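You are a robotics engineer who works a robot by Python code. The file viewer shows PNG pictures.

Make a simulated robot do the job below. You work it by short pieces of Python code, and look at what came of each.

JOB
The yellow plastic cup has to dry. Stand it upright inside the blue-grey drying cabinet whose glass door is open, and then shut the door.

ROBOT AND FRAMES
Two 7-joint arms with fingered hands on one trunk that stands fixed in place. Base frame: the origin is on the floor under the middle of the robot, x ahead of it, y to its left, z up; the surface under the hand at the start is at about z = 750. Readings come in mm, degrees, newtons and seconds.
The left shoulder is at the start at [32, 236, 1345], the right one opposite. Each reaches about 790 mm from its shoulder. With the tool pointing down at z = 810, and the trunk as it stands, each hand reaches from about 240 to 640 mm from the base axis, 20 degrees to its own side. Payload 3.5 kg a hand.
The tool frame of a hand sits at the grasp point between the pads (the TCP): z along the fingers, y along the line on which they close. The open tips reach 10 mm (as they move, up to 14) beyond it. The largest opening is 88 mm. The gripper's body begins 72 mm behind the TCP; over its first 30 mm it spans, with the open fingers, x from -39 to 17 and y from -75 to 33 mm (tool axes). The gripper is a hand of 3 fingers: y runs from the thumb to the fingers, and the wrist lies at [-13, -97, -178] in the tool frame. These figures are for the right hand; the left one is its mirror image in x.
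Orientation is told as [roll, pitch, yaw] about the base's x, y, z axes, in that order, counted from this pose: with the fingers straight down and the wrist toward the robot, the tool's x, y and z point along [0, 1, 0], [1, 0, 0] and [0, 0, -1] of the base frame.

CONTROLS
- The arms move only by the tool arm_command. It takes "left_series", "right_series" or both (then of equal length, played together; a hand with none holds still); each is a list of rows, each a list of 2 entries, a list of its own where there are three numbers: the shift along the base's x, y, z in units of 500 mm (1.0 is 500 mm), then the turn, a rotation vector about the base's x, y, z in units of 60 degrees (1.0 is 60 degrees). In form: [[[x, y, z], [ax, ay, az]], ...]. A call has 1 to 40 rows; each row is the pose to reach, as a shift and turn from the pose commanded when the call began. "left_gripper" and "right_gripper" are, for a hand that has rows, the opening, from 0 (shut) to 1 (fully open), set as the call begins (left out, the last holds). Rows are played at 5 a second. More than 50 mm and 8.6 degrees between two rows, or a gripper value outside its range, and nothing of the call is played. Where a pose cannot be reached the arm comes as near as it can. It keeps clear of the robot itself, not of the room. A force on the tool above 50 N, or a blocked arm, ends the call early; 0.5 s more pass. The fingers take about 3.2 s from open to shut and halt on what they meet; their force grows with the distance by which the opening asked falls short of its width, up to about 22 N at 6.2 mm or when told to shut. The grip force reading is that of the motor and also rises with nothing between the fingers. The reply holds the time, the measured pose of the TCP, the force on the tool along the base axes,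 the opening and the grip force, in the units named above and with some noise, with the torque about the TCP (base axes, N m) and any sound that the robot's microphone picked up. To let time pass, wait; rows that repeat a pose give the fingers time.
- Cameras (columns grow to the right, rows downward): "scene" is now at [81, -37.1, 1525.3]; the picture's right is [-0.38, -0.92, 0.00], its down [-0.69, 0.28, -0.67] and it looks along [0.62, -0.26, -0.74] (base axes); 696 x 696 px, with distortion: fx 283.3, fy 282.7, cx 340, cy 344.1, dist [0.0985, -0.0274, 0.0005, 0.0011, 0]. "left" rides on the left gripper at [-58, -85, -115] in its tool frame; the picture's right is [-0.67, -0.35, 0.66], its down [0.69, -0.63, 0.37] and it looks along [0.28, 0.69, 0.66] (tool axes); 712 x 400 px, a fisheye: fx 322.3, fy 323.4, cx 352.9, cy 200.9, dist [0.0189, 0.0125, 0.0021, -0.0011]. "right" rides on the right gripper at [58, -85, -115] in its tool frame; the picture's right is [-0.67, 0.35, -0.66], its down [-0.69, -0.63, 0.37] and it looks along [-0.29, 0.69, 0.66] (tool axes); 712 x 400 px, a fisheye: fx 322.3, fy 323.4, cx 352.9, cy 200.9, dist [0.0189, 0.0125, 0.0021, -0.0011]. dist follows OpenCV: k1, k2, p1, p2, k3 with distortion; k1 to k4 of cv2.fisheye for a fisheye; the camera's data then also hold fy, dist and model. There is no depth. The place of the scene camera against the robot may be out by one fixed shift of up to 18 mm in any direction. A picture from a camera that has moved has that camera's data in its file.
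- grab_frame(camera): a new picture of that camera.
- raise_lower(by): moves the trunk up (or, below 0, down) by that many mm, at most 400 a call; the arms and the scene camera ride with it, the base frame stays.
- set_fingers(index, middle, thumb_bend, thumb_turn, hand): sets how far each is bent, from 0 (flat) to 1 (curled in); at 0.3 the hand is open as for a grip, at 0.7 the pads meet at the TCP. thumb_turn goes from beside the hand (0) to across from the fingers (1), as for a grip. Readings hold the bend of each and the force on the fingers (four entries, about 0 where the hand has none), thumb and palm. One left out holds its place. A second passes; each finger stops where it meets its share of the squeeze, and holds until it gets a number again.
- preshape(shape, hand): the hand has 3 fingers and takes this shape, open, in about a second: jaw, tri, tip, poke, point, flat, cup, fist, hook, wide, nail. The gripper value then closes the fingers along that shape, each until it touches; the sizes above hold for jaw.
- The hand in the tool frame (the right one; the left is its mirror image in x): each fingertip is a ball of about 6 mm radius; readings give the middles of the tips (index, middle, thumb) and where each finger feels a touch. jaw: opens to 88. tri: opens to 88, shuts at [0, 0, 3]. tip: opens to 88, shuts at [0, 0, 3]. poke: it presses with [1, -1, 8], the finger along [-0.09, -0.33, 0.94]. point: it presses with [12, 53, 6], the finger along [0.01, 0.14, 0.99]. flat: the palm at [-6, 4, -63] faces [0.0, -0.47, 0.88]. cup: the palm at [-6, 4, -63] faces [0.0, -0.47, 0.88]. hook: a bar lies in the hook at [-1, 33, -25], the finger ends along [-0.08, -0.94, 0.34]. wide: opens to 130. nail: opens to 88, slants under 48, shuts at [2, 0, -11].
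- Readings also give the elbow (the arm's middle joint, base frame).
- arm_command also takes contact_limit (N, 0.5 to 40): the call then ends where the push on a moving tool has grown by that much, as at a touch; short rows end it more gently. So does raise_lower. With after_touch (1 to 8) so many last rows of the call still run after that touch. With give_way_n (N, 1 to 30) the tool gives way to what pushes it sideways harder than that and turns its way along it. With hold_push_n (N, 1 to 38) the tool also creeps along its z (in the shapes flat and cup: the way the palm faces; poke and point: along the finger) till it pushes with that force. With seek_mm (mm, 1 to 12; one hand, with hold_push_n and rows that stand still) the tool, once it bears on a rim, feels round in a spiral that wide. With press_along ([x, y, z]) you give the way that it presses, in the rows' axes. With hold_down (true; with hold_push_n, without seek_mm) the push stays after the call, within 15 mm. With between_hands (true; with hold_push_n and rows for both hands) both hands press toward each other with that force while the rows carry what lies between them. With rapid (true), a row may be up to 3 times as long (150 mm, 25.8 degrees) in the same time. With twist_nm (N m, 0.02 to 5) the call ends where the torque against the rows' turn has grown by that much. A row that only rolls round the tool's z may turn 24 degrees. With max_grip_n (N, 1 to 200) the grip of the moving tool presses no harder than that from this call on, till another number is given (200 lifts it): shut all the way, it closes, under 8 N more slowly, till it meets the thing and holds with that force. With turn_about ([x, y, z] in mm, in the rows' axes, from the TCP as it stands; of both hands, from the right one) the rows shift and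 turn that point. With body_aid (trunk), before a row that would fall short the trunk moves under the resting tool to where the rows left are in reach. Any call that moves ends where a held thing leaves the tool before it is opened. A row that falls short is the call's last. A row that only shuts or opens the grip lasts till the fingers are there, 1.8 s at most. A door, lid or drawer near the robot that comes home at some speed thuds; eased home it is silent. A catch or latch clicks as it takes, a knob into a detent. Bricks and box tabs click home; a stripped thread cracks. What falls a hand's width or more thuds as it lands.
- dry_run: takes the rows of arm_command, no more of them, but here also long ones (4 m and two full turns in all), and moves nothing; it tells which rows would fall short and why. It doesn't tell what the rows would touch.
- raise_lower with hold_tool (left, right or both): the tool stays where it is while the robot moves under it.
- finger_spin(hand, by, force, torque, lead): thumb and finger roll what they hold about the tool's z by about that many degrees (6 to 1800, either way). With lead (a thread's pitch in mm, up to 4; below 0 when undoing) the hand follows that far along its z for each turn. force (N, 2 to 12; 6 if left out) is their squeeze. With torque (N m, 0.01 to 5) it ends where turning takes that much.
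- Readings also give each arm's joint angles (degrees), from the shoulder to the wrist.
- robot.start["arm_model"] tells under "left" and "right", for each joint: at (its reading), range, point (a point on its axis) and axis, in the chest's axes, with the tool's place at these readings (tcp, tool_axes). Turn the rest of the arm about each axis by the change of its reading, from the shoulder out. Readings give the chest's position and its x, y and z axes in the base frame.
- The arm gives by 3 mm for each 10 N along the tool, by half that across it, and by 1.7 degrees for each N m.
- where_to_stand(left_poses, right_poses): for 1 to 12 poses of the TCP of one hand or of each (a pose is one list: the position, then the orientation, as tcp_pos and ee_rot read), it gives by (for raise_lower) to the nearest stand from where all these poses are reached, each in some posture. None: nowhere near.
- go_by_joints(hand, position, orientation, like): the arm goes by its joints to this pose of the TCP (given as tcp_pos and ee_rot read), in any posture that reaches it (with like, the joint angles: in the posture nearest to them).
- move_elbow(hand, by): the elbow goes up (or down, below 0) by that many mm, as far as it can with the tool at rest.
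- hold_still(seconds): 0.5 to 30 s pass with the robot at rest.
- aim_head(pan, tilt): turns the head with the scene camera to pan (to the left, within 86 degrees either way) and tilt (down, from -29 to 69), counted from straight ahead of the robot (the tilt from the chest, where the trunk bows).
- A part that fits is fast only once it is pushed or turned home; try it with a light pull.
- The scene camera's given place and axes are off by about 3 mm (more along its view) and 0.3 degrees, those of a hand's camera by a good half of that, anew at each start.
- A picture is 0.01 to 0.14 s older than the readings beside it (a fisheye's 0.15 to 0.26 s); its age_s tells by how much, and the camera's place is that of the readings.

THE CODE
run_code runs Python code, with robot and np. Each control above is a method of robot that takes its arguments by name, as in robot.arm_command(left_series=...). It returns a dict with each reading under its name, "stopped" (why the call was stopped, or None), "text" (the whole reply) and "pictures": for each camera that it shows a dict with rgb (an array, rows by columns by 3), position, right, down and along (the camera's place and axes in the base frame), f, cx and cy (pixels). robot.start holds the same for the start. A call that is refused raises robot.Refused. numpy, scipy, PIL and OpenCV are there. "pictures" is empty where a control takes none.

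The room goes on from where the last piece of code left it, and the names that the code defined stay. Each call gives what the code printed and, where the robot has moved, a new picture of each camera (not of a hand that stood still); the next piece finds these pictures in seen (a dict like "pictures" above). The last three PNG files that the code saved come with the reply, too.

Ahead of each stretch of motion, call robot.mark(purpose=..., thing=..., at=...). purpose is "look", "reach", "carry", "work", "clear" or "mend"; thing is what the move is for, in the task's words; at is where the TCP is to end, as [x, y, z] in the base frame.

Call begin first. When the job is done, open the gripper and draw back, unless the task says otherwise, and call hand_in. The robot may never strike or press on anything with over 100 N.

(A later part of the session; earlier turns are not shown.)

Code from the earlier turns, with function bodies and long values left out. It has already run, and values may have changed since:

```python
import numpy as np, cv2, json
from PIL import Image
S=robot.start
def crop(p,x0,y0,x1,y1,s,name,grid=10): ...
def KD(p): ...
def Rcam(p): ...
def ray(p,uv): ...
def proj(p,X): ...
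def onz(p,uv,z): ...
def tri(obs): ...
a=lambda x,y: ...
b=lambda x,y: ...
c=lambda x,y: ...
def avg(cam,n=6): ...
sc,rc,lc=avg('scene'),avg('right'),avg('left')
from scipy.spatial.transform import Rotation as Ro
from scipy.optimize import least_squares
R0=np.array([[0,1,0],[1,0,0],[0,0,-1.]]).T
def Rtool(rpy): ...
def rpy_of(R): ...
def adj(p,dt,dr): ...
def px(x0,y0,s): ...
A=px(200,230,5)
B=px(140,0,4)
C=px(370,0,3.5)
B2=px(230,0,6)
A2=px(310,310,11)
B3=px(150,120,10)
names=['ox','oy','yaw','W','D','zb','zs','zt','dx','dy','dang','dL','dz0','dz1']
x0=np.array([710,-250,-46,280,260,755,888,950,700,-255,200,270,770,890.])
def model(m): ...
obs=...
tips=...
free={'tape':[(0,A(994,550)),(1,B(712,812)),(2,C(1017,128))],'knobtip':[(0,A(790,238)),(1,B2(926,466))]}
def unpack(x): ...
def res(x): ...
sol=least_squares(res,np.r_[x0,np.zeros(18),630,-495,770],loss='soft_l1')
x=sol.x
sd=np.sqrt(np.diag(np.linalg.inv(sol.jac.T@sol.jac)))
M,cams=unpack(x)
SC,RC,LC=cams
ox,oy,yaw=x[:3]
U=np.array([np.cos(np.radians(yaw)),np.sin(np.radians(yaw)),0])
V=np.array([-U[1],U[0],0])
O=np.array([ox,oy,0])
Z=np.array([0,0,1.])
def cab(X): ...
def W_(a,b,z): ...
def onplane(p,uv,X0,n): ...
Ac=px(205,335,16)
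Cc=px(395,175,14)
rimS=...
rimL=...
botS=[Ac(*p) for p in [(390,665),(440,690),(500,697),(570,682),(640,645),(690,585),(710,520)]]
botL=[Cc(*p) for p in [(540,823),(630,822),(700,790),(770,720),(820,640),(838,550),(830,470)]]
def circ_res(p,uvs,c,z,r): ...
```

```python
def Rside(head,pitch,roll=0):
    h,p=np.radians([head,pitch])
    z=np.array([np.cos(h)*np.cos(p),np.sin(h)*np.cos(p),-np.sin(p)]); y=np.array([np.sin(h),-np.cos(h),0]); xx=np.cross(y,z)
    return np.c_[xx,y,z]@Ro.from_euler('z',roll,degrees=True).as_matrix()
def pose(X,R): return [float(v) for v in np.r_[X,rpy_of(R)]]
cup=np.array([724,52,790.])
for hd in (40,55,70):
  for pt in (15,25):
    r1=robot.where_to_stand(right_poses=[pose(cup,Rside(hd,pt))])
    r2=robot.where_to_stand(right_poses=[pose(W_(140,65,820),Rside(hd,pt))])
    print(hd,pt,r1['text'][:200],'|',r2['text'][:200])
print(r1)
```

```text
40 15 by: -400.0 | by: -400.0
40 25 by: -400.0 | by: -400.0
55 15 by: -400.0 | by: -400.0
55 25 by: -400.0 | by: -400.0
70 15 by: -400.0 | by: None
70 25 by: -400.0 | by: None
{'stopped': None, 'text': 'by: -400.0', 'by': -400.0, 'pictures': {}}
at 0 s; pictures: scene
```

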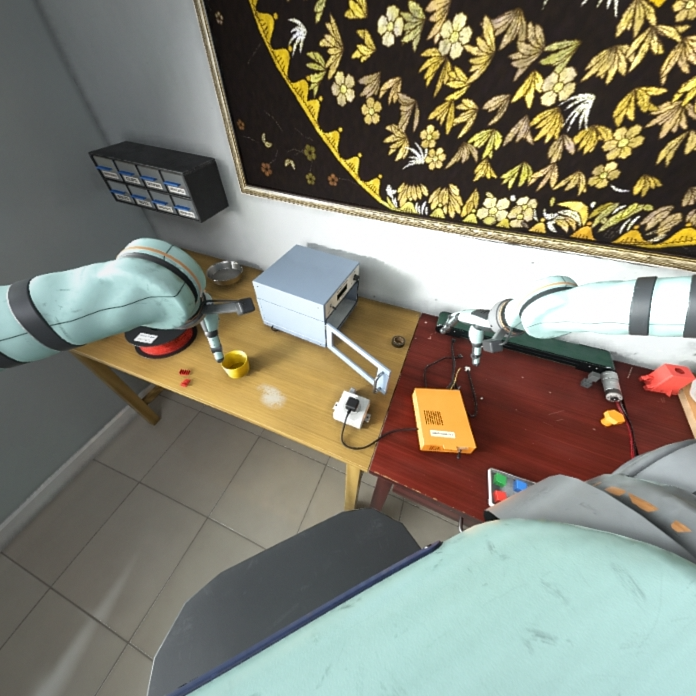

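```python
AM=S['arm_model']
def fk(h,q,cp,cA):
    m=AM[h]; R=np.eye(3); t=np.zeros(3); pts=[];axs=[]
    for i in range(7):
        p=np.array(m['point'][i]);ax=np.array(m['axis'][i]);ax=ax/np.linalg.norm(ax)
        pts.append(R@p+t);axs.append(R@ax)
        th=np.radians(q[i]-m['at'][i]);Kx=np.array([[0,-ax[2],ax[1]],[ax[2],0,-ax[0]],[-ax[1],ax[0],0]])
        Ri=np.eye(3)+np.sin(th)*Kx+(1-np.cos(th))*Kx@Kx
        t=t+R@(p-Ri@p);R=R@Ri
    Cm=np.array(cA).T
    return Cm@(R@np.array(m['tcp'])+t)+cp, Cm@R@np.array(m['tool_axes']).T, np.array(pts)@Cm.T+cp, np.array(axs)@Cm.T
cp0=np.array(S['chest position']);cA0=np.array(S['chest axes'])
for h in('left','right'):
    T,R,pts_,axs=fk(h,S[h+'_joint angles'],cp0,cA0);print(T,rpy_of(R));print(pts_); print((pts_[5:]-T)@R,axs[6]@R)
import time
t0=time.time()
for z in (820,1000):
  for xx in (500,600,650,700,750,800,850,900,950,1000):
    print(z,xx,robot.where_to_stand(right_poses=[pose([xx,-236,z],Rside(30,20))])['by'],end=' | ')
  print()
print(time.time()-t0)
def row(T0,R0_,T,R): return [[float(v) for v in (np.array(T)-T0)/500],[float(v) for v in np.degrees(Ro.from_matrix(R@R0_.T).as_rotvec())/60]]
r=robot.dry_run(right_series=[row(np.array(S['right_tcp_pos']),Rtool(S['right_ee_rot']),W_(140,65,820),Rside(50,20))]);print(r['text'])
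```

```text
[ 466.14   28.76 1159.13] [-0.12  0.    0.06]
[[  13.81  172.6  1329.77]
 [  33.36  235.28 1344.77]
 [ 116.4   269.95 1336.47]
 [ 321.36  324.38 1318.49]
 [ 356.25  235.1  1323.  ]
 [ 369.29   41.7  1336.97]
 [ 402.33   41.62 1293.02]]
[[  12.69  -96.85 -177.86]
 [  12.66  -63.81 -133.91]] [ 0.  -0.6 -0.8]
[ 350.66 -435.86 1060.76] [ 0.02 -0.05  0.15]
[[  13.81 -173.4  1329.79]
 [   6.14 -240.41 1331.37]
 [   2.9  -328.64 1350.22]
 [  20.88 -538.41 1381.14]
 [ 103.96 -527.37 1334.31]
 [ 253.68 -448.79 1238.44]
 [ 286.78 -448.7  1194.53]]
[[ -12.62  -96.85 -177.79]
 [ -12.63  -63.79 -133.85]] [-0.   0.6  0.8]
820 500 -100.0 | 820 600 -200.0 | 820 650 -200.0 | 820 700 -300.0 | 820 750 -300.0 | 820 800 -400.0 | 820 850 -400.0 | 820 900 -400.0 | 820 950 None | 820 1000 None | 
1000 500 0.0 | 1000 600 -100.0 | 1000 650 -100.0 | 1000 700 -200.0 | 1000 750 -300.0 | 1000 800 -400.0 | 1000 850 -400.0 | 1000 900 None | 1000 950 None | 1000 1000 None | 
1.1392571926116943
right hand would fall short: row 1 (row 1: the arm is stretched; short by 224.0 mm and 32.0 degrees; the last pose is in reach with the trunk moved by -350.0 mm; with body_aid the robot looks for a place from which the rows are in reach)
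right fingertips at the last pose, as now bent (base frame): [[881.0, -339.0, 826.0], [879.0, -342.0, 813.0], [804.0, -277.0, 822.0]]
at 0 s; pictures: scene
```

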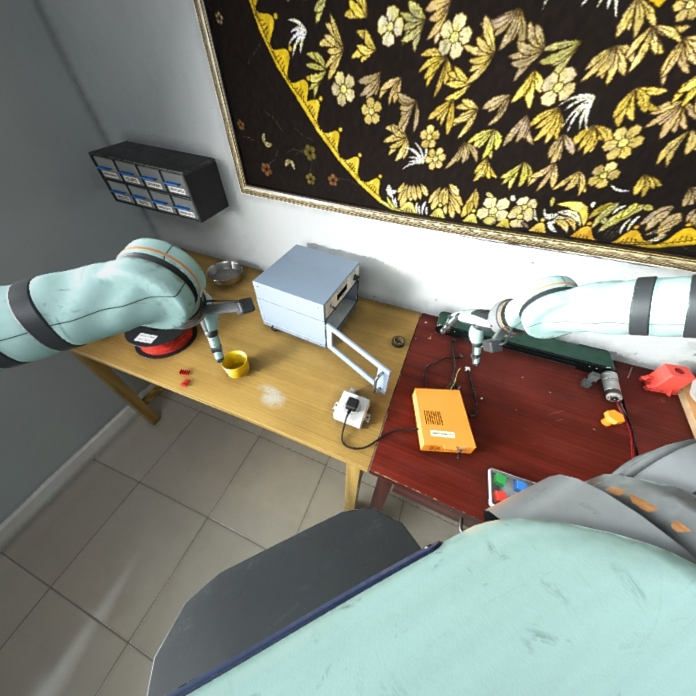

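```python
WR=np.array([-12.6,-96.85,-177.8])
def by_for(Wp,R): 
    return robot.where_to_stand(right_poses=[pose(Wp-R@WR,R)])['by']
out={}
for lvl,c0 in ((0,[30,-236,1330]),(-200,[30,-236,1130]),(-300,[30,-236,1030]),(-400,[30,-236,930])):
    pts_=[]
    for el in (-70,-50,-35,-20,-5):
        d=np.array([np.cos(np.radians(el)),0,np.sin(np.radians(el))]); R=Ro.from_euler('y',-el,degrees=True).as_matrix()@Rside(30,30)
        lo,hi=450,900
        for it in range(9):
            m=(lo+hi)/2; b_=by_for(np.array(c0)+m*d,R)
            if b_ is not None and b_>=lvl: lo=m
            else: hi=m
        pts_.append(np.array(c0)+lo*d)
    pts_=np.array(pts_)
    s=least_squares(lambda q:np.hypot(pts_[:,0]-q[0],pts_[:,2]-q[1])-q[2],[30,c0[2],590]); print(lvl,s.x,s.fun)
```

```text
0 [   5.66 1331.63  476.16] [ 0.04 -0.15  0.16 -0.04 -0.01]
-200 [  54.55 1120.96  474.87] [-0.03  0.07 -0.02 -0.05  0.03]
-300 [  96.22 1005.82  478.03] [-0.03  0.07  0.   -0.09  0.05]
-400 [327.61 790.55 381.95] [ -9.12  22.82  -9.71 -14.68  10.69]
at 0 s; pictures: scene
```

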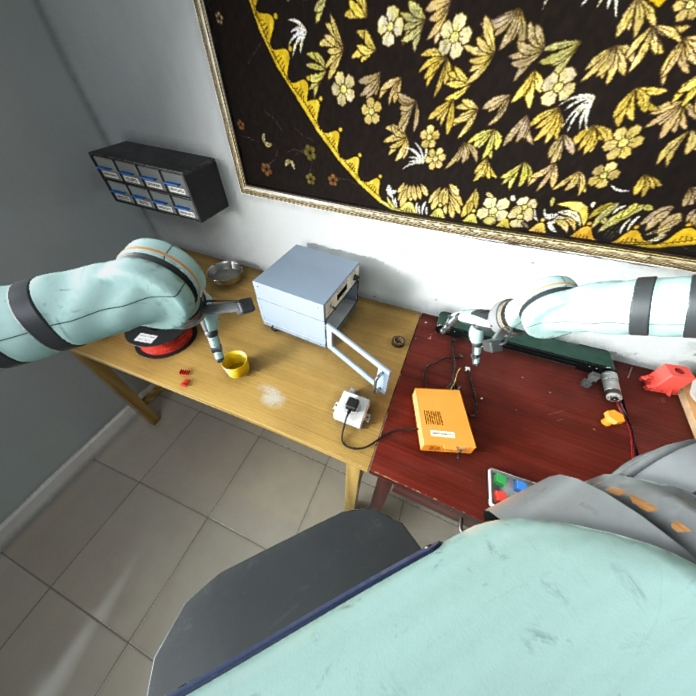

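```python
import re
def by_dry(Wp,R):
    t=robot.dry_run(right_series=[row(np.array(S['right_tcp_pos']),Rtool(S['right_ee_rot']),Wp-R@WR,R)])['text']
    m=re.search(r'trunk moved by (-?[\d.]+)',t)
    if m: return float(m.group(1))
    return None if 'fall short' in t and 'posture' not in t else 0
for lvl,c0 in ((-300,[90,-236,1010]),(-350,[120,-236,950]),(-405,[140,-236,900])):
    pts_=[]
    for el in (-70,-55,-40,-25,-10):
        d=np.array([np.cos(np.radians(el)),0,np.sin(np.radians(el))]); R=Ro.from_euler('y',-el,degrees=True).as_matrix()@Rside(30,30)
        lo,hi=500,700
        for it in range(7):
            m=(lo+hi)/2; b_=by_dry(np.array(c0)+m*d,R) if lvl>-400 else by_for(np.array(c0)+m*d,R)
            if b_ is not None and b_>=lvl: lo=m
            else: hi=m
        pts_.append(np.array(c0)+lo*d)
    pts_=np.array(pts_)
    s=least_squares(lambda q:np.hypot(pts_[:,0]-q[0],pts_[:,2]-q[1])-q[2],[c0[0],c0[2],590]); print(lvl,s.x,s.fun)
def draw_sphere(im,p,c,r,s=1,col=(255,0,0),off=(0,0)):
    d=c-p['position'];L=np.linalg.norm(d)
    if L<=r or d@p['along']<0.45*L: return
    d/=L;e1=np.cross(d,[0,0,1]);e1/=np.linalg.norm(e1);e2=np.cross(d,e1)
    t=np.linspace(0,2*np.pi,40);al=np.arcsin(r/L)
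    X=p['position']+100*(np.cos(al)*d+np.sin(al)*(np.outer(np.cos(t),e1)+np.outer(np.sin(t),e2)))
    cv2.polylines(im,[((proj(p,X)-off+.5)*s).astype(np.int32)],True,col,1)
im=cv2.resize(sc['rgb'][180:520],None,fx=2.4,fy=2.4,interpolation=cv2.INTER_CUBIC)
for h in('left','right'):
    T,R,pp,axs=fk(h,S[h+'_joint angles'],cp0,cA0)
    for t in (0,.33,.66,1): draw_sphere(im,SC,pp[4]*(1-t)+pp[5]*t,45,2.4,off=(0,180))
    draw_sphere(im,SC,pp[6],35,2.4,(0,255,0),(0,180))
    draw_sphere(im,SC,(lc if h=='left' else rc)['position'],15,2.4,(0,0,255),(0,180))
Image.fromarray(im).save('a.png')
print('left wall',onz(SC,(0,548),0),onz(SC,(140,415),0))
print('orange',tri([(SC,(462,390)),(RC,(222,264))]),tri([(SC,(416,388)),(RC,(95,325))]),onz(SC,(476,447),800),onz(SC,(422,445),800))
print('socket',tri([(SC,A(722,803)),(RC,(150,124.5)),(LC,C(950,615))]),tri([(SC,A(762,864)),(RC,(121,142)),(LC,C(1063,685))]))
```

```text
-300 [ 115.78 1014.41  563.  ] [ 0.1  -0.24  0.13  0.07 -0.06]
-350 [141.66 950.   564.7 ] [ 0.13 -0.29  0.13  0.12 -0.08]
-405 [153.43 870.91 557.27] [-0.13  0.29 -0.15 -0.1   0.08]
left wall [ 807.37 1176.64    0.  ] [1253.85  693.33    0.  ]
orange (array([ 298.8, -399.4, 1024.8]), [[-6.6, -12.2], [-36.5, 44.9]]) (array([ 294.6, -348.5,  993.1]), [[16.1, 7.2], [1.8, -69.5]]) [ 211.88 -473.35  800.  ] [ 264.38 -350.72  800.  ]
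socket (array([ 496.9, -232.6,  787.2]), [[-0.1, -0.0], [0.5, -0.1], [0.3, 0.5]]) (array([ 440.1, -234.3,  803.6]), [[0.2, 0.2], [0.5, -0.6], [-0.1, 0.3]])
at 0 s; pictures: scene, a.png
```

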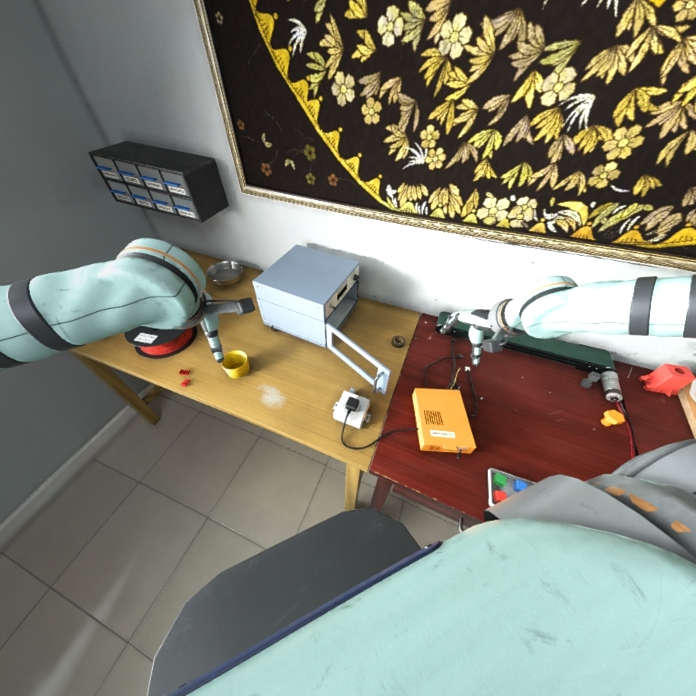

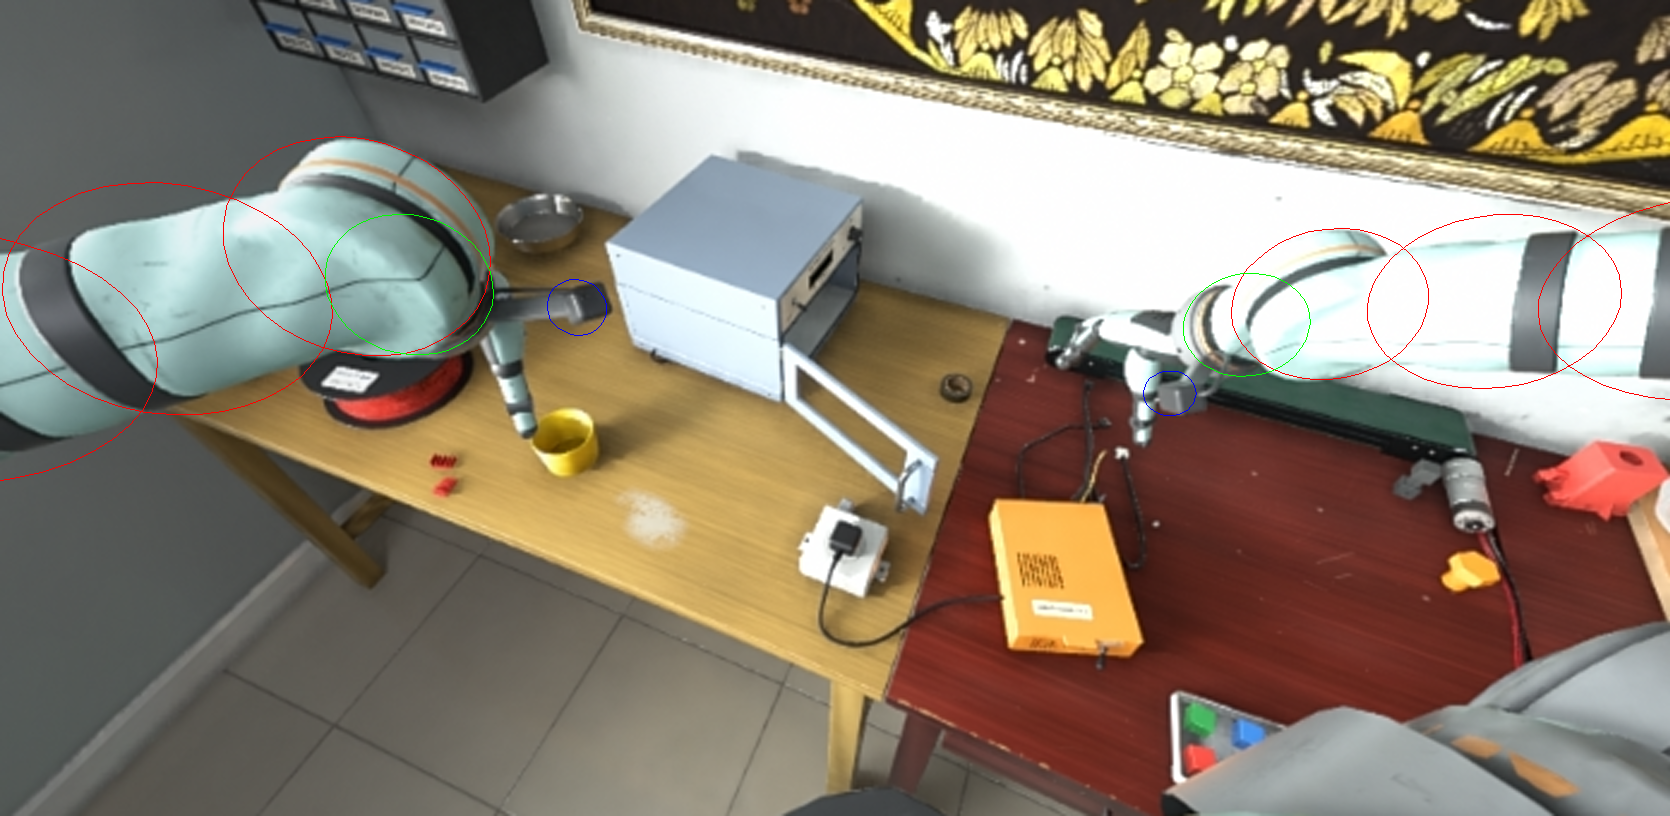

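```python
o1=tri([(SC,(414.5,388)),(RC,(222,264))]);o2=tri([(SC,(420,445)),(RC,(95,325))]);print(o1,o2)
zo=o1[0][2]; oc=np.array([onz(SC,p,zo) for p in [(414.5,388),(460,390),(475.5,447),(420,445)]]);print(oc)
def box(c,ang,half): 
    return (np.array(c,float),Ro.from_euler('z',ang,degrees=True).as_matrix(),np.array(half,float))
def sdf(bx,X):
    q=np.abs((X-bx[0])@bx[1])-bx[2]
    return np.linalg.norm(np.maximum(q,0),axis=-1)+np.minimum(q.max(-1),0)
ZT=752.;ZF=779.;ZC=884.
def cbox(u0,u1,v0,v1,z0,z1): return box(W_((u0+u1)/2,(v0+v1)/2,(z0+z1)/2),yaw,[(u1-u0)/2,(v1-v0)/2,(z1-z0)/2])
def make_env():
    e=np.array([np.cos(np.radians(200.8)),np.sin(np.radians(200.8)),0]);n=np.array([-e[1],e[0],0]);d0=np.array([688.4,-250.2,835])
    E=dict(table=box(np.array([420.8,-66.9,ZT-20])+400*np.array([.717,-.697,0]),45.8,[1500,400,20]),
     wall=box(np.array([930,-480,1200])+100*np.array([.717,-.697,0]),45.8,[1500,100,1200]),
     top=cbox(0,267,0,265,ZC,957),floor=cbox(0,267,0,265,755,ZF),sideL=cbox(0,9,0,265,760,900),sideR=cbox(258,267,0,265,760,900),
     switch=cbox(28,47,-27,0,919,933),knob=cbox(213,241,-17,0,905,933),
     door=box(d0+e*131.6+n*4,200.8,[133,4,58]),handle=box(d0+e*242-n*17,200.8,[5,17,45]),
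     socket=box([440,-234,780],45,[50,50,27]),tape=box([627,-499,762],0,[18,18,11]),
     orange=box(np.r_[oc.mean(0)[:2],(zo+750)/2],np.degrees(np.arctan2(*(oc[0]-oc[3])[1::-1])),[np.linalg.norm(oc[0]-oc[3])/2+10,np.linalg.norm(oc[0]-oc[1])/2,(zo-750)/2]))
    return E
ENV=make_env()
HAND=[([-12.6,-64,-134],35),([-12.6,-50,-115],33),([-11,-38,-99],30),([-8,-20,-85],22),([-6,0,-80],21),([-4,22,-68],20),([0,-42,-62],15),([58,-85,-115],21),([62,-92,-122],21),([35,-75,-125],14)]
def spheres(h,q,cp,cA):
    T,R,pp,axs=fk(h,q,cp,cA);out=[]
    for t in np.linspace(0,1,6): out.append((pp[1]*(1-t)+pp[3]*t,55,'upper'))
    for t in (.5,): out.append((pp[3]*(1-t)+pp[4]*t,50,'elbow'))
    out.append((pp[4]-axs[4]*60*np.sign(axs[4]@(pp[5]-pp[4])),45,'elbow'))
    for t in np.linspace(0,1,8): out.append((pp[4]*(1-t)+pp[5]*t,41 if t<1 else 46,'fore' if t<1 else 'wrist'))
    mir=np.array([1 if h=='right' else -1,1,1])
    for c_,r_ in HAND: out.append((T+R@(np.array(c_)*mir),r_,'cam' if c_[0]>30 else 'hand'))
    return out
def clear(h,q,cp,cA,E=None,n=3):
    sp=spheres(h,q,cp,cA);X=np.array([s[0] for s in sp]);rr=np.array([s[1] for s in sp]);o=[]
    for k,bx in (E or ENV).items():
        d=sdf(bx,X)-rr;i=d.argmin();o.append((int(d[i]),k,sp[i][2]))
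    return sorted(o)[:n]
def swivel(h,pp):
    a_=pp[5]-pp[1];a_/=np.linalg.norm(a_);up=Z-(Z@a_)*a_;up/=np.linalg.norm(up);side=np.cross(a_,up)*(1 if h=='right' else -1)
    e=pp[3]-pp[1];return np.degrees(np.arctan2(e@up,e@side))
def swivel2(h,pp,axs):
    # from the elbow's axis: holds even when the arm is nearly straight
    a_=pp[5]-pp[1];a_/=np.linalg.norm(a_);up=Z-(Z@a_)*a_;up/=np.linalg.norm(up);side=np.cross(a_,up)*(1 if h=='right' else -1)
    e=np.cross(a_,axs[3]);return np.degrees(np.arctan2(e@up,e@side))
def ik(h,T,R,q0,cp,cA,sw=None,wq=0.02):
    rg=np.array(AM[h]['range']);q0=np.clip(np.array(q0,float),rg[:,0]+.5,rg[:,1]-.5)
    def f(q):
        t,r,pp,axs=fk(h,q,cp,cA)
        e=np.r_[t-T,np.degrees(Ro.from_matrix(r@R.T).as_rotvec())*3,(q-q0)*wq]
        if sw is not None: e=np.r_[e,((swivel2(h,pp,axs)-sw+180)%360-180)*.3]
        return e
    s=least_squares(f,q0,bounds=(rg[:,0],rg[:,1]),max_nfev=60)
    return s.x,np.linalg.norm(s.fun[:6])
def chest_guess(xs_,zs_,pitch):
    Cm=Ro.from_euler('y',pitch,degrees=True).as_matrix(); return np.array([xs_,-2.3,zs_])-Cm@np.array([37.9,0,21]),Cm.T
for h in('left','right'):
    _,_,pp,axs=fk(h,S[h+'_joint angles'],cp0,cA0);print(swivel(h,pp),swivel2(h,pp,axs))
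for q4 in (2,10,20,30,40,50,60,80):
    q=np.array(S['right_joint angles']);q[3]=q4;pp=fk('right',q,cp0,cA0)[2];print(q4,np.linalg.norm(pp[5]-pp[1]).round(),end='; ')
print()
cpg,cAg=chest_guess(150,885,25)
for nm,T,R in [('cup55',cup,Rside(55,22)),('cup40',cup,Rside(40,22)),('p110/50',W_(110,62,820),Rside(50,22)),('p90/65',W_(90,62,820),Rside(65,22)),('p130/60',W_(130,62,820),Rside(60,22)),('p160/41',W_(160,62,820),Rside(41,22))]:
    for sw in (0,30,60,90):
        q,e=ik('right',T,R,[80,30,60,60,0,-40,0],cpg,cAg,sw,0.002)
        print(nm,sw,q.round(),round(e,1),fk('right',q,cpg,cAg)[2][3].round(),clear('right',q,cpg,cAg))
```

```text
(array([ 422.2, -432.1,  791. ]), [[-0.1, -0.1], [-0.2, 0.2]]) (array([ 270.3, -358.1,  775.1]), [[1.1, 0.8], [0.4, -2.9]])
[[ 421.85 -432.11  791.  ]
 [ 366.75 -552.49  791.  ]
 [ 214.13 -477.58  791.  ]
 [ 268.69 -349.81  791.  ]]
-5.722673163969297 -5.722821518978636
25.438044879756653 25.435512660565344
2 588.0; 10 590.0; 20 588.0; 30 582.0; 40 571.0; 50 556.0; 60 537.0; 80 487.0; 
cup55 0 [ 96.  39. -63.  97.  33. -77. 172.] 0.7 [ 457. -303.  820.] [(-52, 'handle', 'upper'), (-37, 'socket', 'upper'), (-22, 'door', 'upper')]
cup55 30 [ 97.  39. -64.  97.  34. -76. 172.] 2.5 [ 458. -305.  825.] [(-52, 'handle', 'upper'), (-32, 'socket', 'upper'), (-24, 'door', 'upper')]
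cup55 60 [ 98.  40. -65.  97.  35. -75. 172.] 4.4 [ 459. -306.  831.] [(-52, 'handle', 'upper'), (-27, 'socket', 'upper'), (-25, 'door', 'upper')]
cup55 90 [ 99.  40. -66.  97.  35. -74. 172.] 6.3 [ 459. -307.  836.] [(-52, 'handle', 'upper'), (-26, 'door', 'upper'), (-22, 'socket', 'upper')]
cup40 0 [  87.   23.  -48.   94.   26. -100.  172.] 1.8 [ 444. -242.  753.] [(-64, 'socket', 'upper'), (-53, 'table', 'upper'), (16, 'handle', 'upper')]
cup40 30 [  87.   23.  -48.   94.   27. -100.  172.] 3.3 [ 445. -244.  756.] [(-63, 'socket', 'upper'), (-50, 'table', 'upper'), (13, 'handle', 'upper')]
cup40 60 [ 88.  24. -49.  94.  27. -99. 172.] 4.9 [ 446. -246.  759.] [(-63, 'socket', 'upper'), (-47, 'table', 'upper'), (9, 'handle', 'upper')]
cup40 90 [ 88.  25. -49.  94.  28. -99. 172.] 6.5 [ 448. -248.  762.] [(-64, 'socket', 'upper'), (-44, 'table', 'upper'), (6, 'handle', 'upper')]
p110/50 0 [ 90.  75. -60.  81.  55. -27. 127.] 0.0 [ 369. -461.  875.] [(-12, 'switch', 'cam'), (14, 'top', 'cam'), (28, 'door', 'wrist')]
p110/50 30 [ 119.   77. -105.   81.   24.  -14.  172.] 0.3 [ 375. -444.  952.] [(-12, 'switch', 'cam'), (13, 'top', 'cam'), (28, 'door', 'wrist')]
p110/50 60 [ 121.   77. -108.   80.   25.  -14.  172.] 2.3 [ 375. -442.  958.] [(-14, 'switch', 'cam'), (12, 'top', 'cam'), (28, 'door', 'wrist')]
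p110/50 90 [142.  19. 147.  80. -20. -63. -22.] 0.5 [ 445. -187. 1004.] [(-15, 'door', 'fore'), (-12, 'switch', 'cam'), (14, 'top', 'cam')]
p90/65 0 [ 90.  75. -60.  74. 112. -21.  64.] 0.0 [ 370. -460.  875.] [(2, 'switch', 'cam'), (19, 'top', 'hand'), (29, 'orange', 'upper')]
p90/65 30 [111.  77. -95.  74. 164.  -9.  21.] 0.6 [ 373. -451.  933.] [(1, 'switch', 'cam'), (19, 'top', 'hand'), (39, 'door', 'cam')]
p90/65 60 [139.  24. 147.  73. -26. -78. -16.] 0.7 [ 451. -216.  996.] [(-1, 'door', 'fore'), (2, 'switch', 'cam'), (18, 'top', 'hand')]
p90/65 90 [139.  24. 147.  73. -26. -78. -16.] 0.4 [ 451. -216.  996.] [(-1, 'door', 'fore'), (2, 'switch', 'cam'), (19, 'top', 'hand')]
p130/60 0 [ 92.  72. -62.  66. 114. -21.  62.] 0.0 [ 381. -449.  876.] [(14, 'switch', 'cam'), (19, 'top', 'hand'), (29, 'orange', 'upper')]
p130/60 30 [111.  74. -96.  66. 164. -10.  23.] 0.5 [ 385. -440.  928.] [(14, 'switch', 'cam'), (19, 'top', 'hand'), (42, 'floor', 'hand')]
p130/60 60 [136.  27. 147.  65. -29. -70. -14.] 0.7 [ 457. -236.  982.] [(4, 'door', 'fore'), (14, 'switch', 'cam'), (19, 'top', 'hand')]
p130/60 90 [135.  27. 147.  65. -29. -70. -14.] 0.4 [ 457. -236.  982.] [(3, 'door', 'fore'), (14, 'switch', 'cam'), (19, 'top', 'hand')]
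p160/41 0 [ 93.  71. -63.  71.  50. -30. 135.] 0.0 [ 386. -445.  876.] [(0, 'switch', 'cam'), (1, 'top', 'cam'), (29, 'orange', 'upper')]
p160/41 30 [ 119.   72. -107.   71.   31.  -18.  172.] 0.2 [ 391. -428.  949.] [(0, 'switch', 'cam'), (1, 'top', 'cam'), (38, 'door', 'elbow')]
p160/41 60 [ 121.   72. -111.   71.   32.  -17.  172.] 2.6 [ 392. -424.  955.] [(0, 'top', 'cam'), (1, 'switch', 'cam'), (39, 'door', 'elbow')]
p160/41 90 [138.  21. 147.  71. -23. -49. -22.] 0.4 [ 453. -204.  989.] [(-9, 'door', 'fore'), (0, 'switch', 'cam'), (2, 'top', 'cam')]
at 0 s; pictures: none, as the robot has not moved
```

```python
for lvl,c0 in ((-50,[10,-236,1280]),(-100,[20,-236,1230]),(-150,[40,-236,1180]),(-200,[60,-236,1130]),(-250,[80,-236,1070]),(-400,[150,-236,900])):
    pts_=[]
    for el in (-70,-60,-50,-40,-30,-20):
        d=np.array([np.cos(np.radians(el)),0,np.sin(np.radians(el))]); R=Ro.from_euler('y',-el,degrees=True).as_matrix()@Rside(30,30)
        lo,hi=500,700
        for it in range(8):
            m=(lo+hi)/2; b_=by_dry(np.array(c0)+m*d,R)
            if b_ is not None and b_>=lvl: lo=m
            else: hi=m
        pts_.append(np.array(c0)+lo*d)
    pts_=np.array(pts_)
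    s=least_squares(lambda q:np.hypot(pts_[:,0]-q[0],pts_[:,2]-q[1])-q[2],[c0[0],c0[2],590]); print(lvl,s.x,s.fun)
for nm,T,R in [('cup70',cup,Rside(70,22)),('cup55',cup,Rside(55,22)),('cup40',cup,Rside(40,22)),('cup25',cup,Rside(25,22)),('p130/60',W_(130,62,820),Rside(60,22)),('p130/70',W_(130,62,820),Rside(70,22)),('p150/55',W_(150,62,820),Rside(55,22))]:
    for sw in (0,20,40,60):
        best=None
        for q5,q7 in ((-100,-60),(-50,-120),(100,60),(-140,20),(140,140),(0,150)):
            q,e=ik('right',T,R,[100,60,-90,70,q5,50,q7],cpg,cAg,sw,0.002)
            pp,axs=fk('right',q,cpg,cAg)[2:]
            if e<1 and q[5]>0 and abs(swivel2('right',pp,axs)-sw)<3: best=q;break
        if best is None: print(nm,sw,None);continue
        print(nm,sw,q.round(),pp[3].round(),clear('right',q,cpg,cAg))
```

```text
-50 [ -17.83 1370.85  651.49] [-0.34  0.82 -0.46 -0.19  0.16  0.  ]
-100 [  33.64 1241.55  564.99] [ 0.04  0.18 -0.56  0.23  0.32 -0.21]
-150 [  49.34 1187.7   563.59] [-0.06  0.25 -0.29 -0.05  0.25 -0.11]
-200 [  65.66 1135.49  566.34] [ 0.21 -0.3  -0.1   0.09  0.3  -0.2 ]
-250 [  84.68 1081.02  570.53] [ 0.    0.03 -0.16  0.27 -0.2   0.06]
-400 [150.   900.   699.22] [0. 0. 0. 0. 0. 0.]
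cup70 0 None
cup70 20 None
cup70 40 None
cup70 60 [ 147.   35. -138.   95.  164.   40.   40.] [ 432. -230. 1040.] [(34, 'table', 'hand'), (100, 'socket', 'fore'), (110, 'handle', 'upper')]
cup55 0 None
cup55 20 None
cup55 40 None
cup55 60 None
cup40 0 [107.  34. -76.  94. 164.  98. -43.] [ 470. -263.  862.] [(-12, 'handle', 'upper'), (0, 'socket', 'upper'), (10, 'door', 'upper')]
cup40 20 None
cup40 40 None
cup40 60 [ 148.   24. -130.   94. -160.   71.   10.] [ 427. -171. 1036.] [(34, 'table', 'hand'), (121, 'socket', 'upper'), (130, 'orange', 'upper')]
cup25 0 [110.  25. -77.  85. 154. 119. -49.] [ 471. -213.  863.] [(0, 'socket', 'upper'), (34, 'table', 'hand'), (36, 'handle', 'upper')]
cup25 20 None
cup25 40 None
cup25 60 [ 147.   17. -127.   85. -149.   86.    1.] [ 424. -133. 1021.] [(34, 'table', 'hand'), (120, 'socket', 'upper'), (130, 'orange', 'upper')]
p130/60 0 [  92.   72.  -62.   66.  -77.   21. -128.] [ 381. -449.  876.] [(14, 'switch', 'cam'), (19, 'top', 'hand'), (29, 'orange', 'upper')]
p130/60 20 [ 110.   74.  -94.   66.  -25.   11. -159.] [ 385. -441.  925.] [(14, 'switch', 'cam'), (19, 'top', 'hand'), (42, 'floor', 'hand')]
p130/60 40 [ 126.   71. -125.   66.   50.   15.  139.] [ 393. -418.  968.] [(14, 'switch', 'cam'), (19, 'top', 'hand'), (42, 'floor', 'hand')]
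p130/60 60 [ 135.   64. -147.   65.   74.   26.  124.] [ 404. -388.  995.] [(14, 'switch', 'cam'), (19, 'top', 'hand'), (42, 'floor', 'hand')]
p130/70 0 [  95.   68.  -64.   52.  -45.   35. -170.] [ 397. -432.  876.] [(18, 'top', 'hand'), (30, 'orange', 'upper'), (35, 'switch', 'cam')]
p130/70 20 [108.  70. -93.  53. -10.  31. 172.] [ 400. -426.  914.] [(18, 'top', 'hand'), (34, 'door', 'upper'), (35, 'switch', 'cam')]
p130/70 40 [ 121.   67. -121.   52.   24.   34.  152.] [ 407. -409.  947.] [(18, 'top', 'hand'), (31, 'door', 'upper'), (35, 'switch', 'cam')]
p130/70 60 [ 129.   61. -145.   52.   49.   42.  138.] [ 418. -383.  970.] [(18, 'top', 'hand'), (32, 'door', 'upper'), (35, 'switch', 'cam')]
p150/55 0 [  93.   71.  -63.   64.  -89.   20. -115.] [ 386. -445.  876.] [(19, 'switch', 'cam'), (19, 'top', 'cam'), (29, 'orange', 'upper')]
p150/55 20 [ 110.   73.  -94.   64.  -47.    8. -135.] [ 389. -437.  923.] [(19, 'switch', 'cam'), (19, 'top', 'cam'), (42, 'door', 'elbow')]
p150/55 40 [ 125.   70. -124.   63.   57.   10.  135.] [ 397. -415.  964.] [(19, 'switch', 'cam'), (19, 'top', 'cam'), (42, 'door', 'elbow')]
p150/55 60 [ 135.   63. -147.   63.   81.   22.  121.] [ 408. -384.  992.] [(19, 'switch', 'cam'), (19, 'top', 'cam'), (42, 'floor', 'hand')]
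at 0 s; pictures: scene
```

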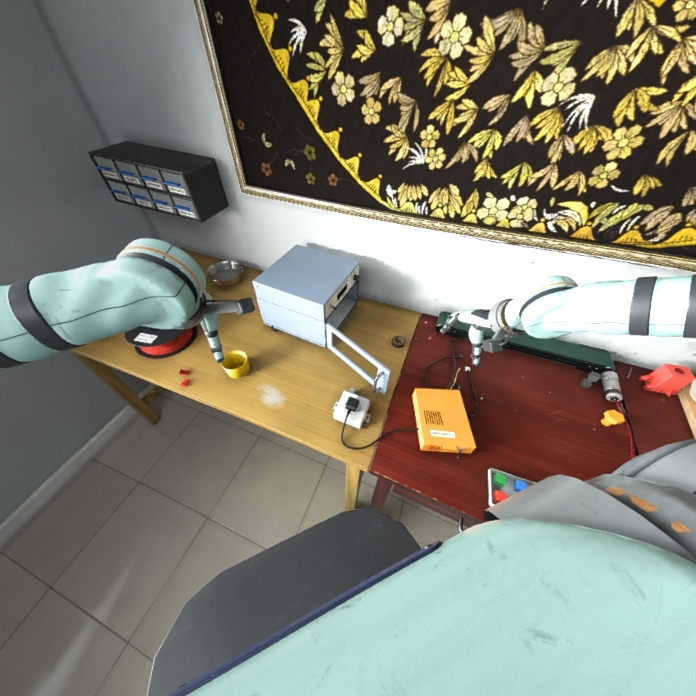

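```python
# true stretch limit at the present height
for el in (-30,-45):
    d=np.array([np.cos(np.radians(el)),0,np.sin(np.radians(el))]);R=Rtool([0,-30,0])
    for m in (540,555,565,575,585,595):
        t=robot.dry_run(right_series=[row(np.array(S['right_tcp_pos']),Rtool(S['right_ee_rot']),np.array([25,-240,1335])+m*d-R@WR,R)])['text'];print(el,m,t[:130].replace('\n',' '))
def chest_at(by):
    th=np.interp(-by,[0,100,200,250,300,350,400],[.5,2,7,10.5,15,19.5,24.5]);xs_=np.interp(-by,[0,100,200,250,300,350,400],[25,34,66,88,116,142,168]);zs_=np.interp(-by,[0,100,200,250,300,350,400],[1338,1241,1135,1078,1014,950,882])
    Cm=Ro.from_euler('y',th,degrees=True).as_matrix(); return np.array([xs_,-2.3,zs_])-Cm@np.array([52,0,8]),Cm.T
import copy
AMr=copy.deepcopy(AM['right']['range'])
AM['right']['range']=[r if i not in(4,6) else [-400,400] for i,r in enumerate(AMr)]
def flip(q):
    q=np.array(q);dl=2*np.degrees(np.arctan(.5*np.tan(np.radians(q[5]/2))));w=lambda a:(a+180)%360-180
    return np.r_[q[:4],w(q[4]+180+dl),-q[5],w(q[6]+180+dl)]
w_=lambda a:(a+180)%360-180
for by in (-280,-350):
    cg=chest_at(by)
    for nm,T,R in [('cup85',cup,Rside(85,22)),('cup70',cup,Rside(70,22)),('cup55',cup,Rside(55,22))]+([('p140/60',W_(140,62,820),Rside(60,22)),('p120/66',W_(120,62,820),Rside(66,22))] if by<-340 else []):
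        for sw in (0,20,40,60):
            q,e=ik('right',T,R,[100,60,-90,70,20,-50,170],*cg,sw,0.002)
            if q[5]>0:q=flip(q)
            print(by,nm,sw,round(e,1),w_(q).round(),flip(q)[4:].round(),fk('right',q,*cg)[2][3].round(),clear('right',q,*cg))
AM['right']['range']=AMr
```

```text
-30 540 every row is in reach right fingertips at the last pose, as now bent (base frame): [[708.0, -222.0, 984.0], [709.0, -236.0, 984.0]
-30 555 every row is in reach right fingertips at the last pose, as now bent (base frame): [[721.0, -222.0, 977.0], [722.0, -236.0, 977.0]
-30 565 every row is in reach right fingertips at the last pose, as now bent (base frame): [[729.0, -222.0, 972.0], [731.0, -236.0, 972.0]
-30 575 every row is in reach right fingertips at the last pose, as now bent (base frame): [[738.0, -222.0, 967.0], [739.0, -236.0, 967.0]
-30 585 every row is in reach right fingertips at the last pose, as now bent (base frame): [[747.0, -222.0, 962.0], [748.0, -236.0, 962.0]
-30 595 every row is in reach right fingertips at the last pose, as now bent (base frame): [[755.0, -222.0, 957.0], [757.0, -236.0, 957.0]
-45 540 every row is in reach right fingertips at the last pose, as now bent (base frame): [[622.0, -222.0, 873.0], [623.0, -236.0, 872.0]
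-45 555 every row is in reach right fingertips at the last pose, as now bent (base frame): [[632.0, -222.0, 862.0], [634.0, -236.0, 862.0]
-45 565 every row is in reach right fingertips at the last pose, as now bent (base frame): [[640.0, -222.0, 855.0], [641.0, -236.0, 855.0]
-45 575 every row is in reach right fingertips at the last pose, as now bent (base frame): [[647.0, -222.0, 848.0], [648.0, -236.0, 848.0]
-45 585 every row is in reach right fingertips at the last pose, as now bent (base frame): [[654.0, -222.0, 841.0], [655.0, -236.0, 840.0]
-45 595 every row is in reach right fingertips at the last pose, as now bent (base frame): [[661.0, -222.0, 834.0], [662.0, -236.0, 833.0]
-280 cup85 0 0.0 [  80.   26.  -78.   51. -164.   -5.  -39.] [ 14.   5. 139.] [ 394. -267.  943.] [(16, 'handle', 'elbow'), (35, 'door', 'elbow'), (35, 'table', 'hand')]
-280 cup85 20 0.0 [ 88.  26. -97.  51. -97. -13. -84.] [77. 13. 89.] [ 406. -258.  976.] [(34, 'table', 'hand'), (48, 'handle', 'elbow'), (60, 'door', 'elbow')]
-280 cup85 40 0.0 [  96.   24. -117.   51.  -76.  -23.  -82.] [92. 23. 86.] [ 412. -238. 1005.] [(34, 'table', 'hand'), (80, 'handle', 'elbow'), (85, 'socket', 'fore')]
-280 cup85 60 0.0 [ 103.   19. -136.   51.  -60.  -33.  -74.] [103.  33.  89.] [ 414. -209. 1026.] [(34, 'table', 'hand'), (98, 'socket', 'fore'), (106, 'door', 'fore')]
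-280 cup70 0 0.0 [ 80.  27. -80.  63.  -6. -25. 180.] [161.  25. -13.] [ 394. -274.  943.] [(16, 'handle', 'elbow'), (34, 'table', 'hand'), (36, 'door', 'elbow')]
-280 cup70 20 0.0 [  90.   27.  -99.   63.  -13.  -29. -152.] [152.  29.  13.] [ 407. -261.  985.] [(34, 'table', 'hand'), (57, 'handle', 'elbow'), (68, 'door', 'elbow')]
-280 cup70 40 0.0 [  99.   24. -118.   63.  -15.  -34. -129.] [148.  34.  34.] [ 415. -234. 1022.] [(34, 'table', 'hand'), (91, 'socket', 'fore'), (97, 'handle', 'elbow')]
-280 cup70 60 0.0 [ 107.   18. -136.   63.  -13.  -39. -108.] [147.  39.  52.] [ 414. -197. 1049.] [(34, 'table', 'hand'), (104, 'socket', 'fore'), (137, 'handle', 'elbow')]
-280 cup55 0 0.0 [  81.   24.  -82.   67.    6.  -51. -171.] [159.  51. -18.] [ 396. -255.  943.] [(33, 'handle', 'elbow'), (34, 'table', 'hand'), (52, 'socket', 'fore')]
-280 cup55 20 0.0 [  92.   24. -101.   67.   11.  -52. -154.] [163.  52.  -2.] [ 409. -239.  988.] [(34, 'table', 'hand'), (74, 'handle', 'elbow'), (80, 'socket', 'fore')]
-280 cup55 40 0.0 [ 102.   20. -119.   67.   15.  -52. -138.] [168.  52.  15.] [ 414. -209. 1027.] [(34, 'table', 'hand'), (101, 'socket', 'fore'), (119, 'handle', 'elbow')]
-280 cup55 60 0.0 [ 110.   13. -135.   66.   20.  -51. -122.] [173.  51.  31.] [ 410. -170. 1055.] [(34, 'table', 'hand'), (115, 'socket', 'fore'), (154, 'sideL', 'hand')]
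-350 cup85 0 0.0 [ 90.  41. -75.  78.  31. -14. 136.] [-156.   14.  -51.] [ 434. -326.  900.] [(-34, 'door', 'upper'), (-30, 'handle', 'elbow'), (28, 'socket', 'fore')]
-350 cup85 20 0.0 [ 103.   42.  -97.   78.  -20.  -14. -157.] [153.  14.  16.] [ 444. -313.  956.] [(12, 'door', 'elbow'), (16, 'handle', 'elbow'), (34, 'table', 'hand')]
-350 cup85 40 0.0 [ 116.   39. -118.   78.  -41.  -23. -115.] [127.  23.  54.] [ 449. -281. 1005.] [(34, 'table', 'hand'), (60, 'door', 'fore'), (65, 'handle', 'elbow')]
-350 cup85 60 0.0 [ 125.   31. -137.   78.  -42.  -35.  -91.] [121.  35.  71.] [ 446. -237. 1041.] [(34, 'table', 'hand'), (93, 'door', 'fore'), (102, 'socket', 'fore')]
-350 cup70 0 0.0 [ 91.  40. -77.  87.  16. -41. 170.] [175.  41. -31.] [ 436. -319.  900.] [(-30, 'handle', 'upper'), (-29, 'door', 'upper'), (26, 'socket', 'fore')]
-350 cup70 20 0.0 [ 105.   41.  -98.   87.    9.  -40. -165.] [168.  40.  -6.] [ 447. -303.  962.] [(22, 'door', 'upper'), (24, 'handle', 'elbow'), (34, 'table', 'hand')]
-350 cup70 40 0.0 [ 118.   37. -118.   86.    3.  -41. -140.] [161.  41.  19.] [ 449. -268. 1016.] [(34, 'table', 'hand'), (79, 'door', 'elbow'), (79, 'handle', 'elbow')]
-350 cup70 60 0.0 [ 129.   29. -136.   86.   -1.  -44. -116.] [156.  44.  41.] [ 442. -219. 1055.] [(34, 'table', 'hand'), (106, 'socket', 'fore'), (126, 'door', 'fore')]
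-350 cup55 0 0.0 [  93.   35.  -79.   89.   22.  -66. -175.] [166.  66. -31.] [ 443. -293.  900.] [(-30, 'handle', 'upper'), (-7, 'door', 'upper'), (30, 'socket', 'fore')]
-350 cup55 20 0.0 [ 107.   36.  -98.   89.   25.  -65. -158.] [170.  65. -13.] [ 452. -275.  964.] [(33, 'handle', 'upper'), (34, 'table', 'hand'), (38, 'door', 'upper')]
-350 cup55 40 0.0 [ 120.   32. -117.   89.   27.  -62. -141.] [174.  62.   6.] [ 451. -239. 1019.] [(34, 'table', 'hand'), (97, 'handle', 'upper'), (101, 'socket', 'fore')]
-350 cup55 60 0.0 [ 131.   23. -134.   88.   28.  -58. -124.] [177.  58.  25.] [ 438. -189. 1059.] [(34, 'table', 'hand'), (117, 'socket', 'fore'), (150, 'handle', 'upper')]
-350 p140/60 0 0.0 [ 82.  60. -63.  50. 143. -19.  26.] [ -47.   19. -163.] [ 387. -420.  915.] [(19, 'top', 'hand'), (22, 'switch', 'cam'), (28, 'door', 'elbow')]
-350 p140/60 20 0.0 [  93.   62.  -88.   51. -167.  -16.   -9.] [  5.  16. 163.] [ 394. -415.  950.] [(19, 'top', 'hand'), (22, 'switch', 'cam'), (36, 'door', 'elbow')]
-350 p140/60 40 0.0 [ 104.   61. -114.   50. -121.  -21.  -35.] [ 49.  21. 134.] [ 405. -400.  981.] [(19, 'top', 'hand'), (22, 'switch', 'cam'), (42, 'floor', 'hand')]
-350 p140/60 60 0.0 [ 112.   56. -138.   50.  -92.  -31.  -42.] [ 72.  31. 122.] [ 417. -375. 1003.] [(19, 'top', 'hand'), (22, 'switch', 'cam'), (42, 'floor', 'hand')]
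-350 p120/66 0 0.0 [ 82.  61. -62.  51. 153. -24.  18.] [ -39.   24. -175.] [ 385. -422.  915.] [(18, 'switch', 'cam'), (19, 'top', 'hand'), (30, 'door', 'elbow')]
-350 p120/66 20 0.0 [  93.   63.  -88.   51. -165.  -22.   -9.] [  4.  22. 160.] [ 392. -418.  951.] [(18, 'switch', 'cam'), (19, 'top', 'hand'), (38, 'door', 'elbow')]
-350 p120/66 40 0.0 [ 104.   61. -114.   51. -125.  -27.  -30.] [ 41.  27. 136.] [ 403. -402.  982.] [(18, 'switch', 'cam'), (19, 'top', 'hand'), (42, 'floor', 'hand')]
-350 p120/66 60 0.0 [ 113.   56. -138.   51.  -97.  -37.  -37.] [ 65.  37. 124.] [ 416. -377. 1005.] [(18, 'switch', 'cam'), (19, 'top', 'hand'), (42, 'floor', 'hand')]
at 0 s; pictures: scene
```

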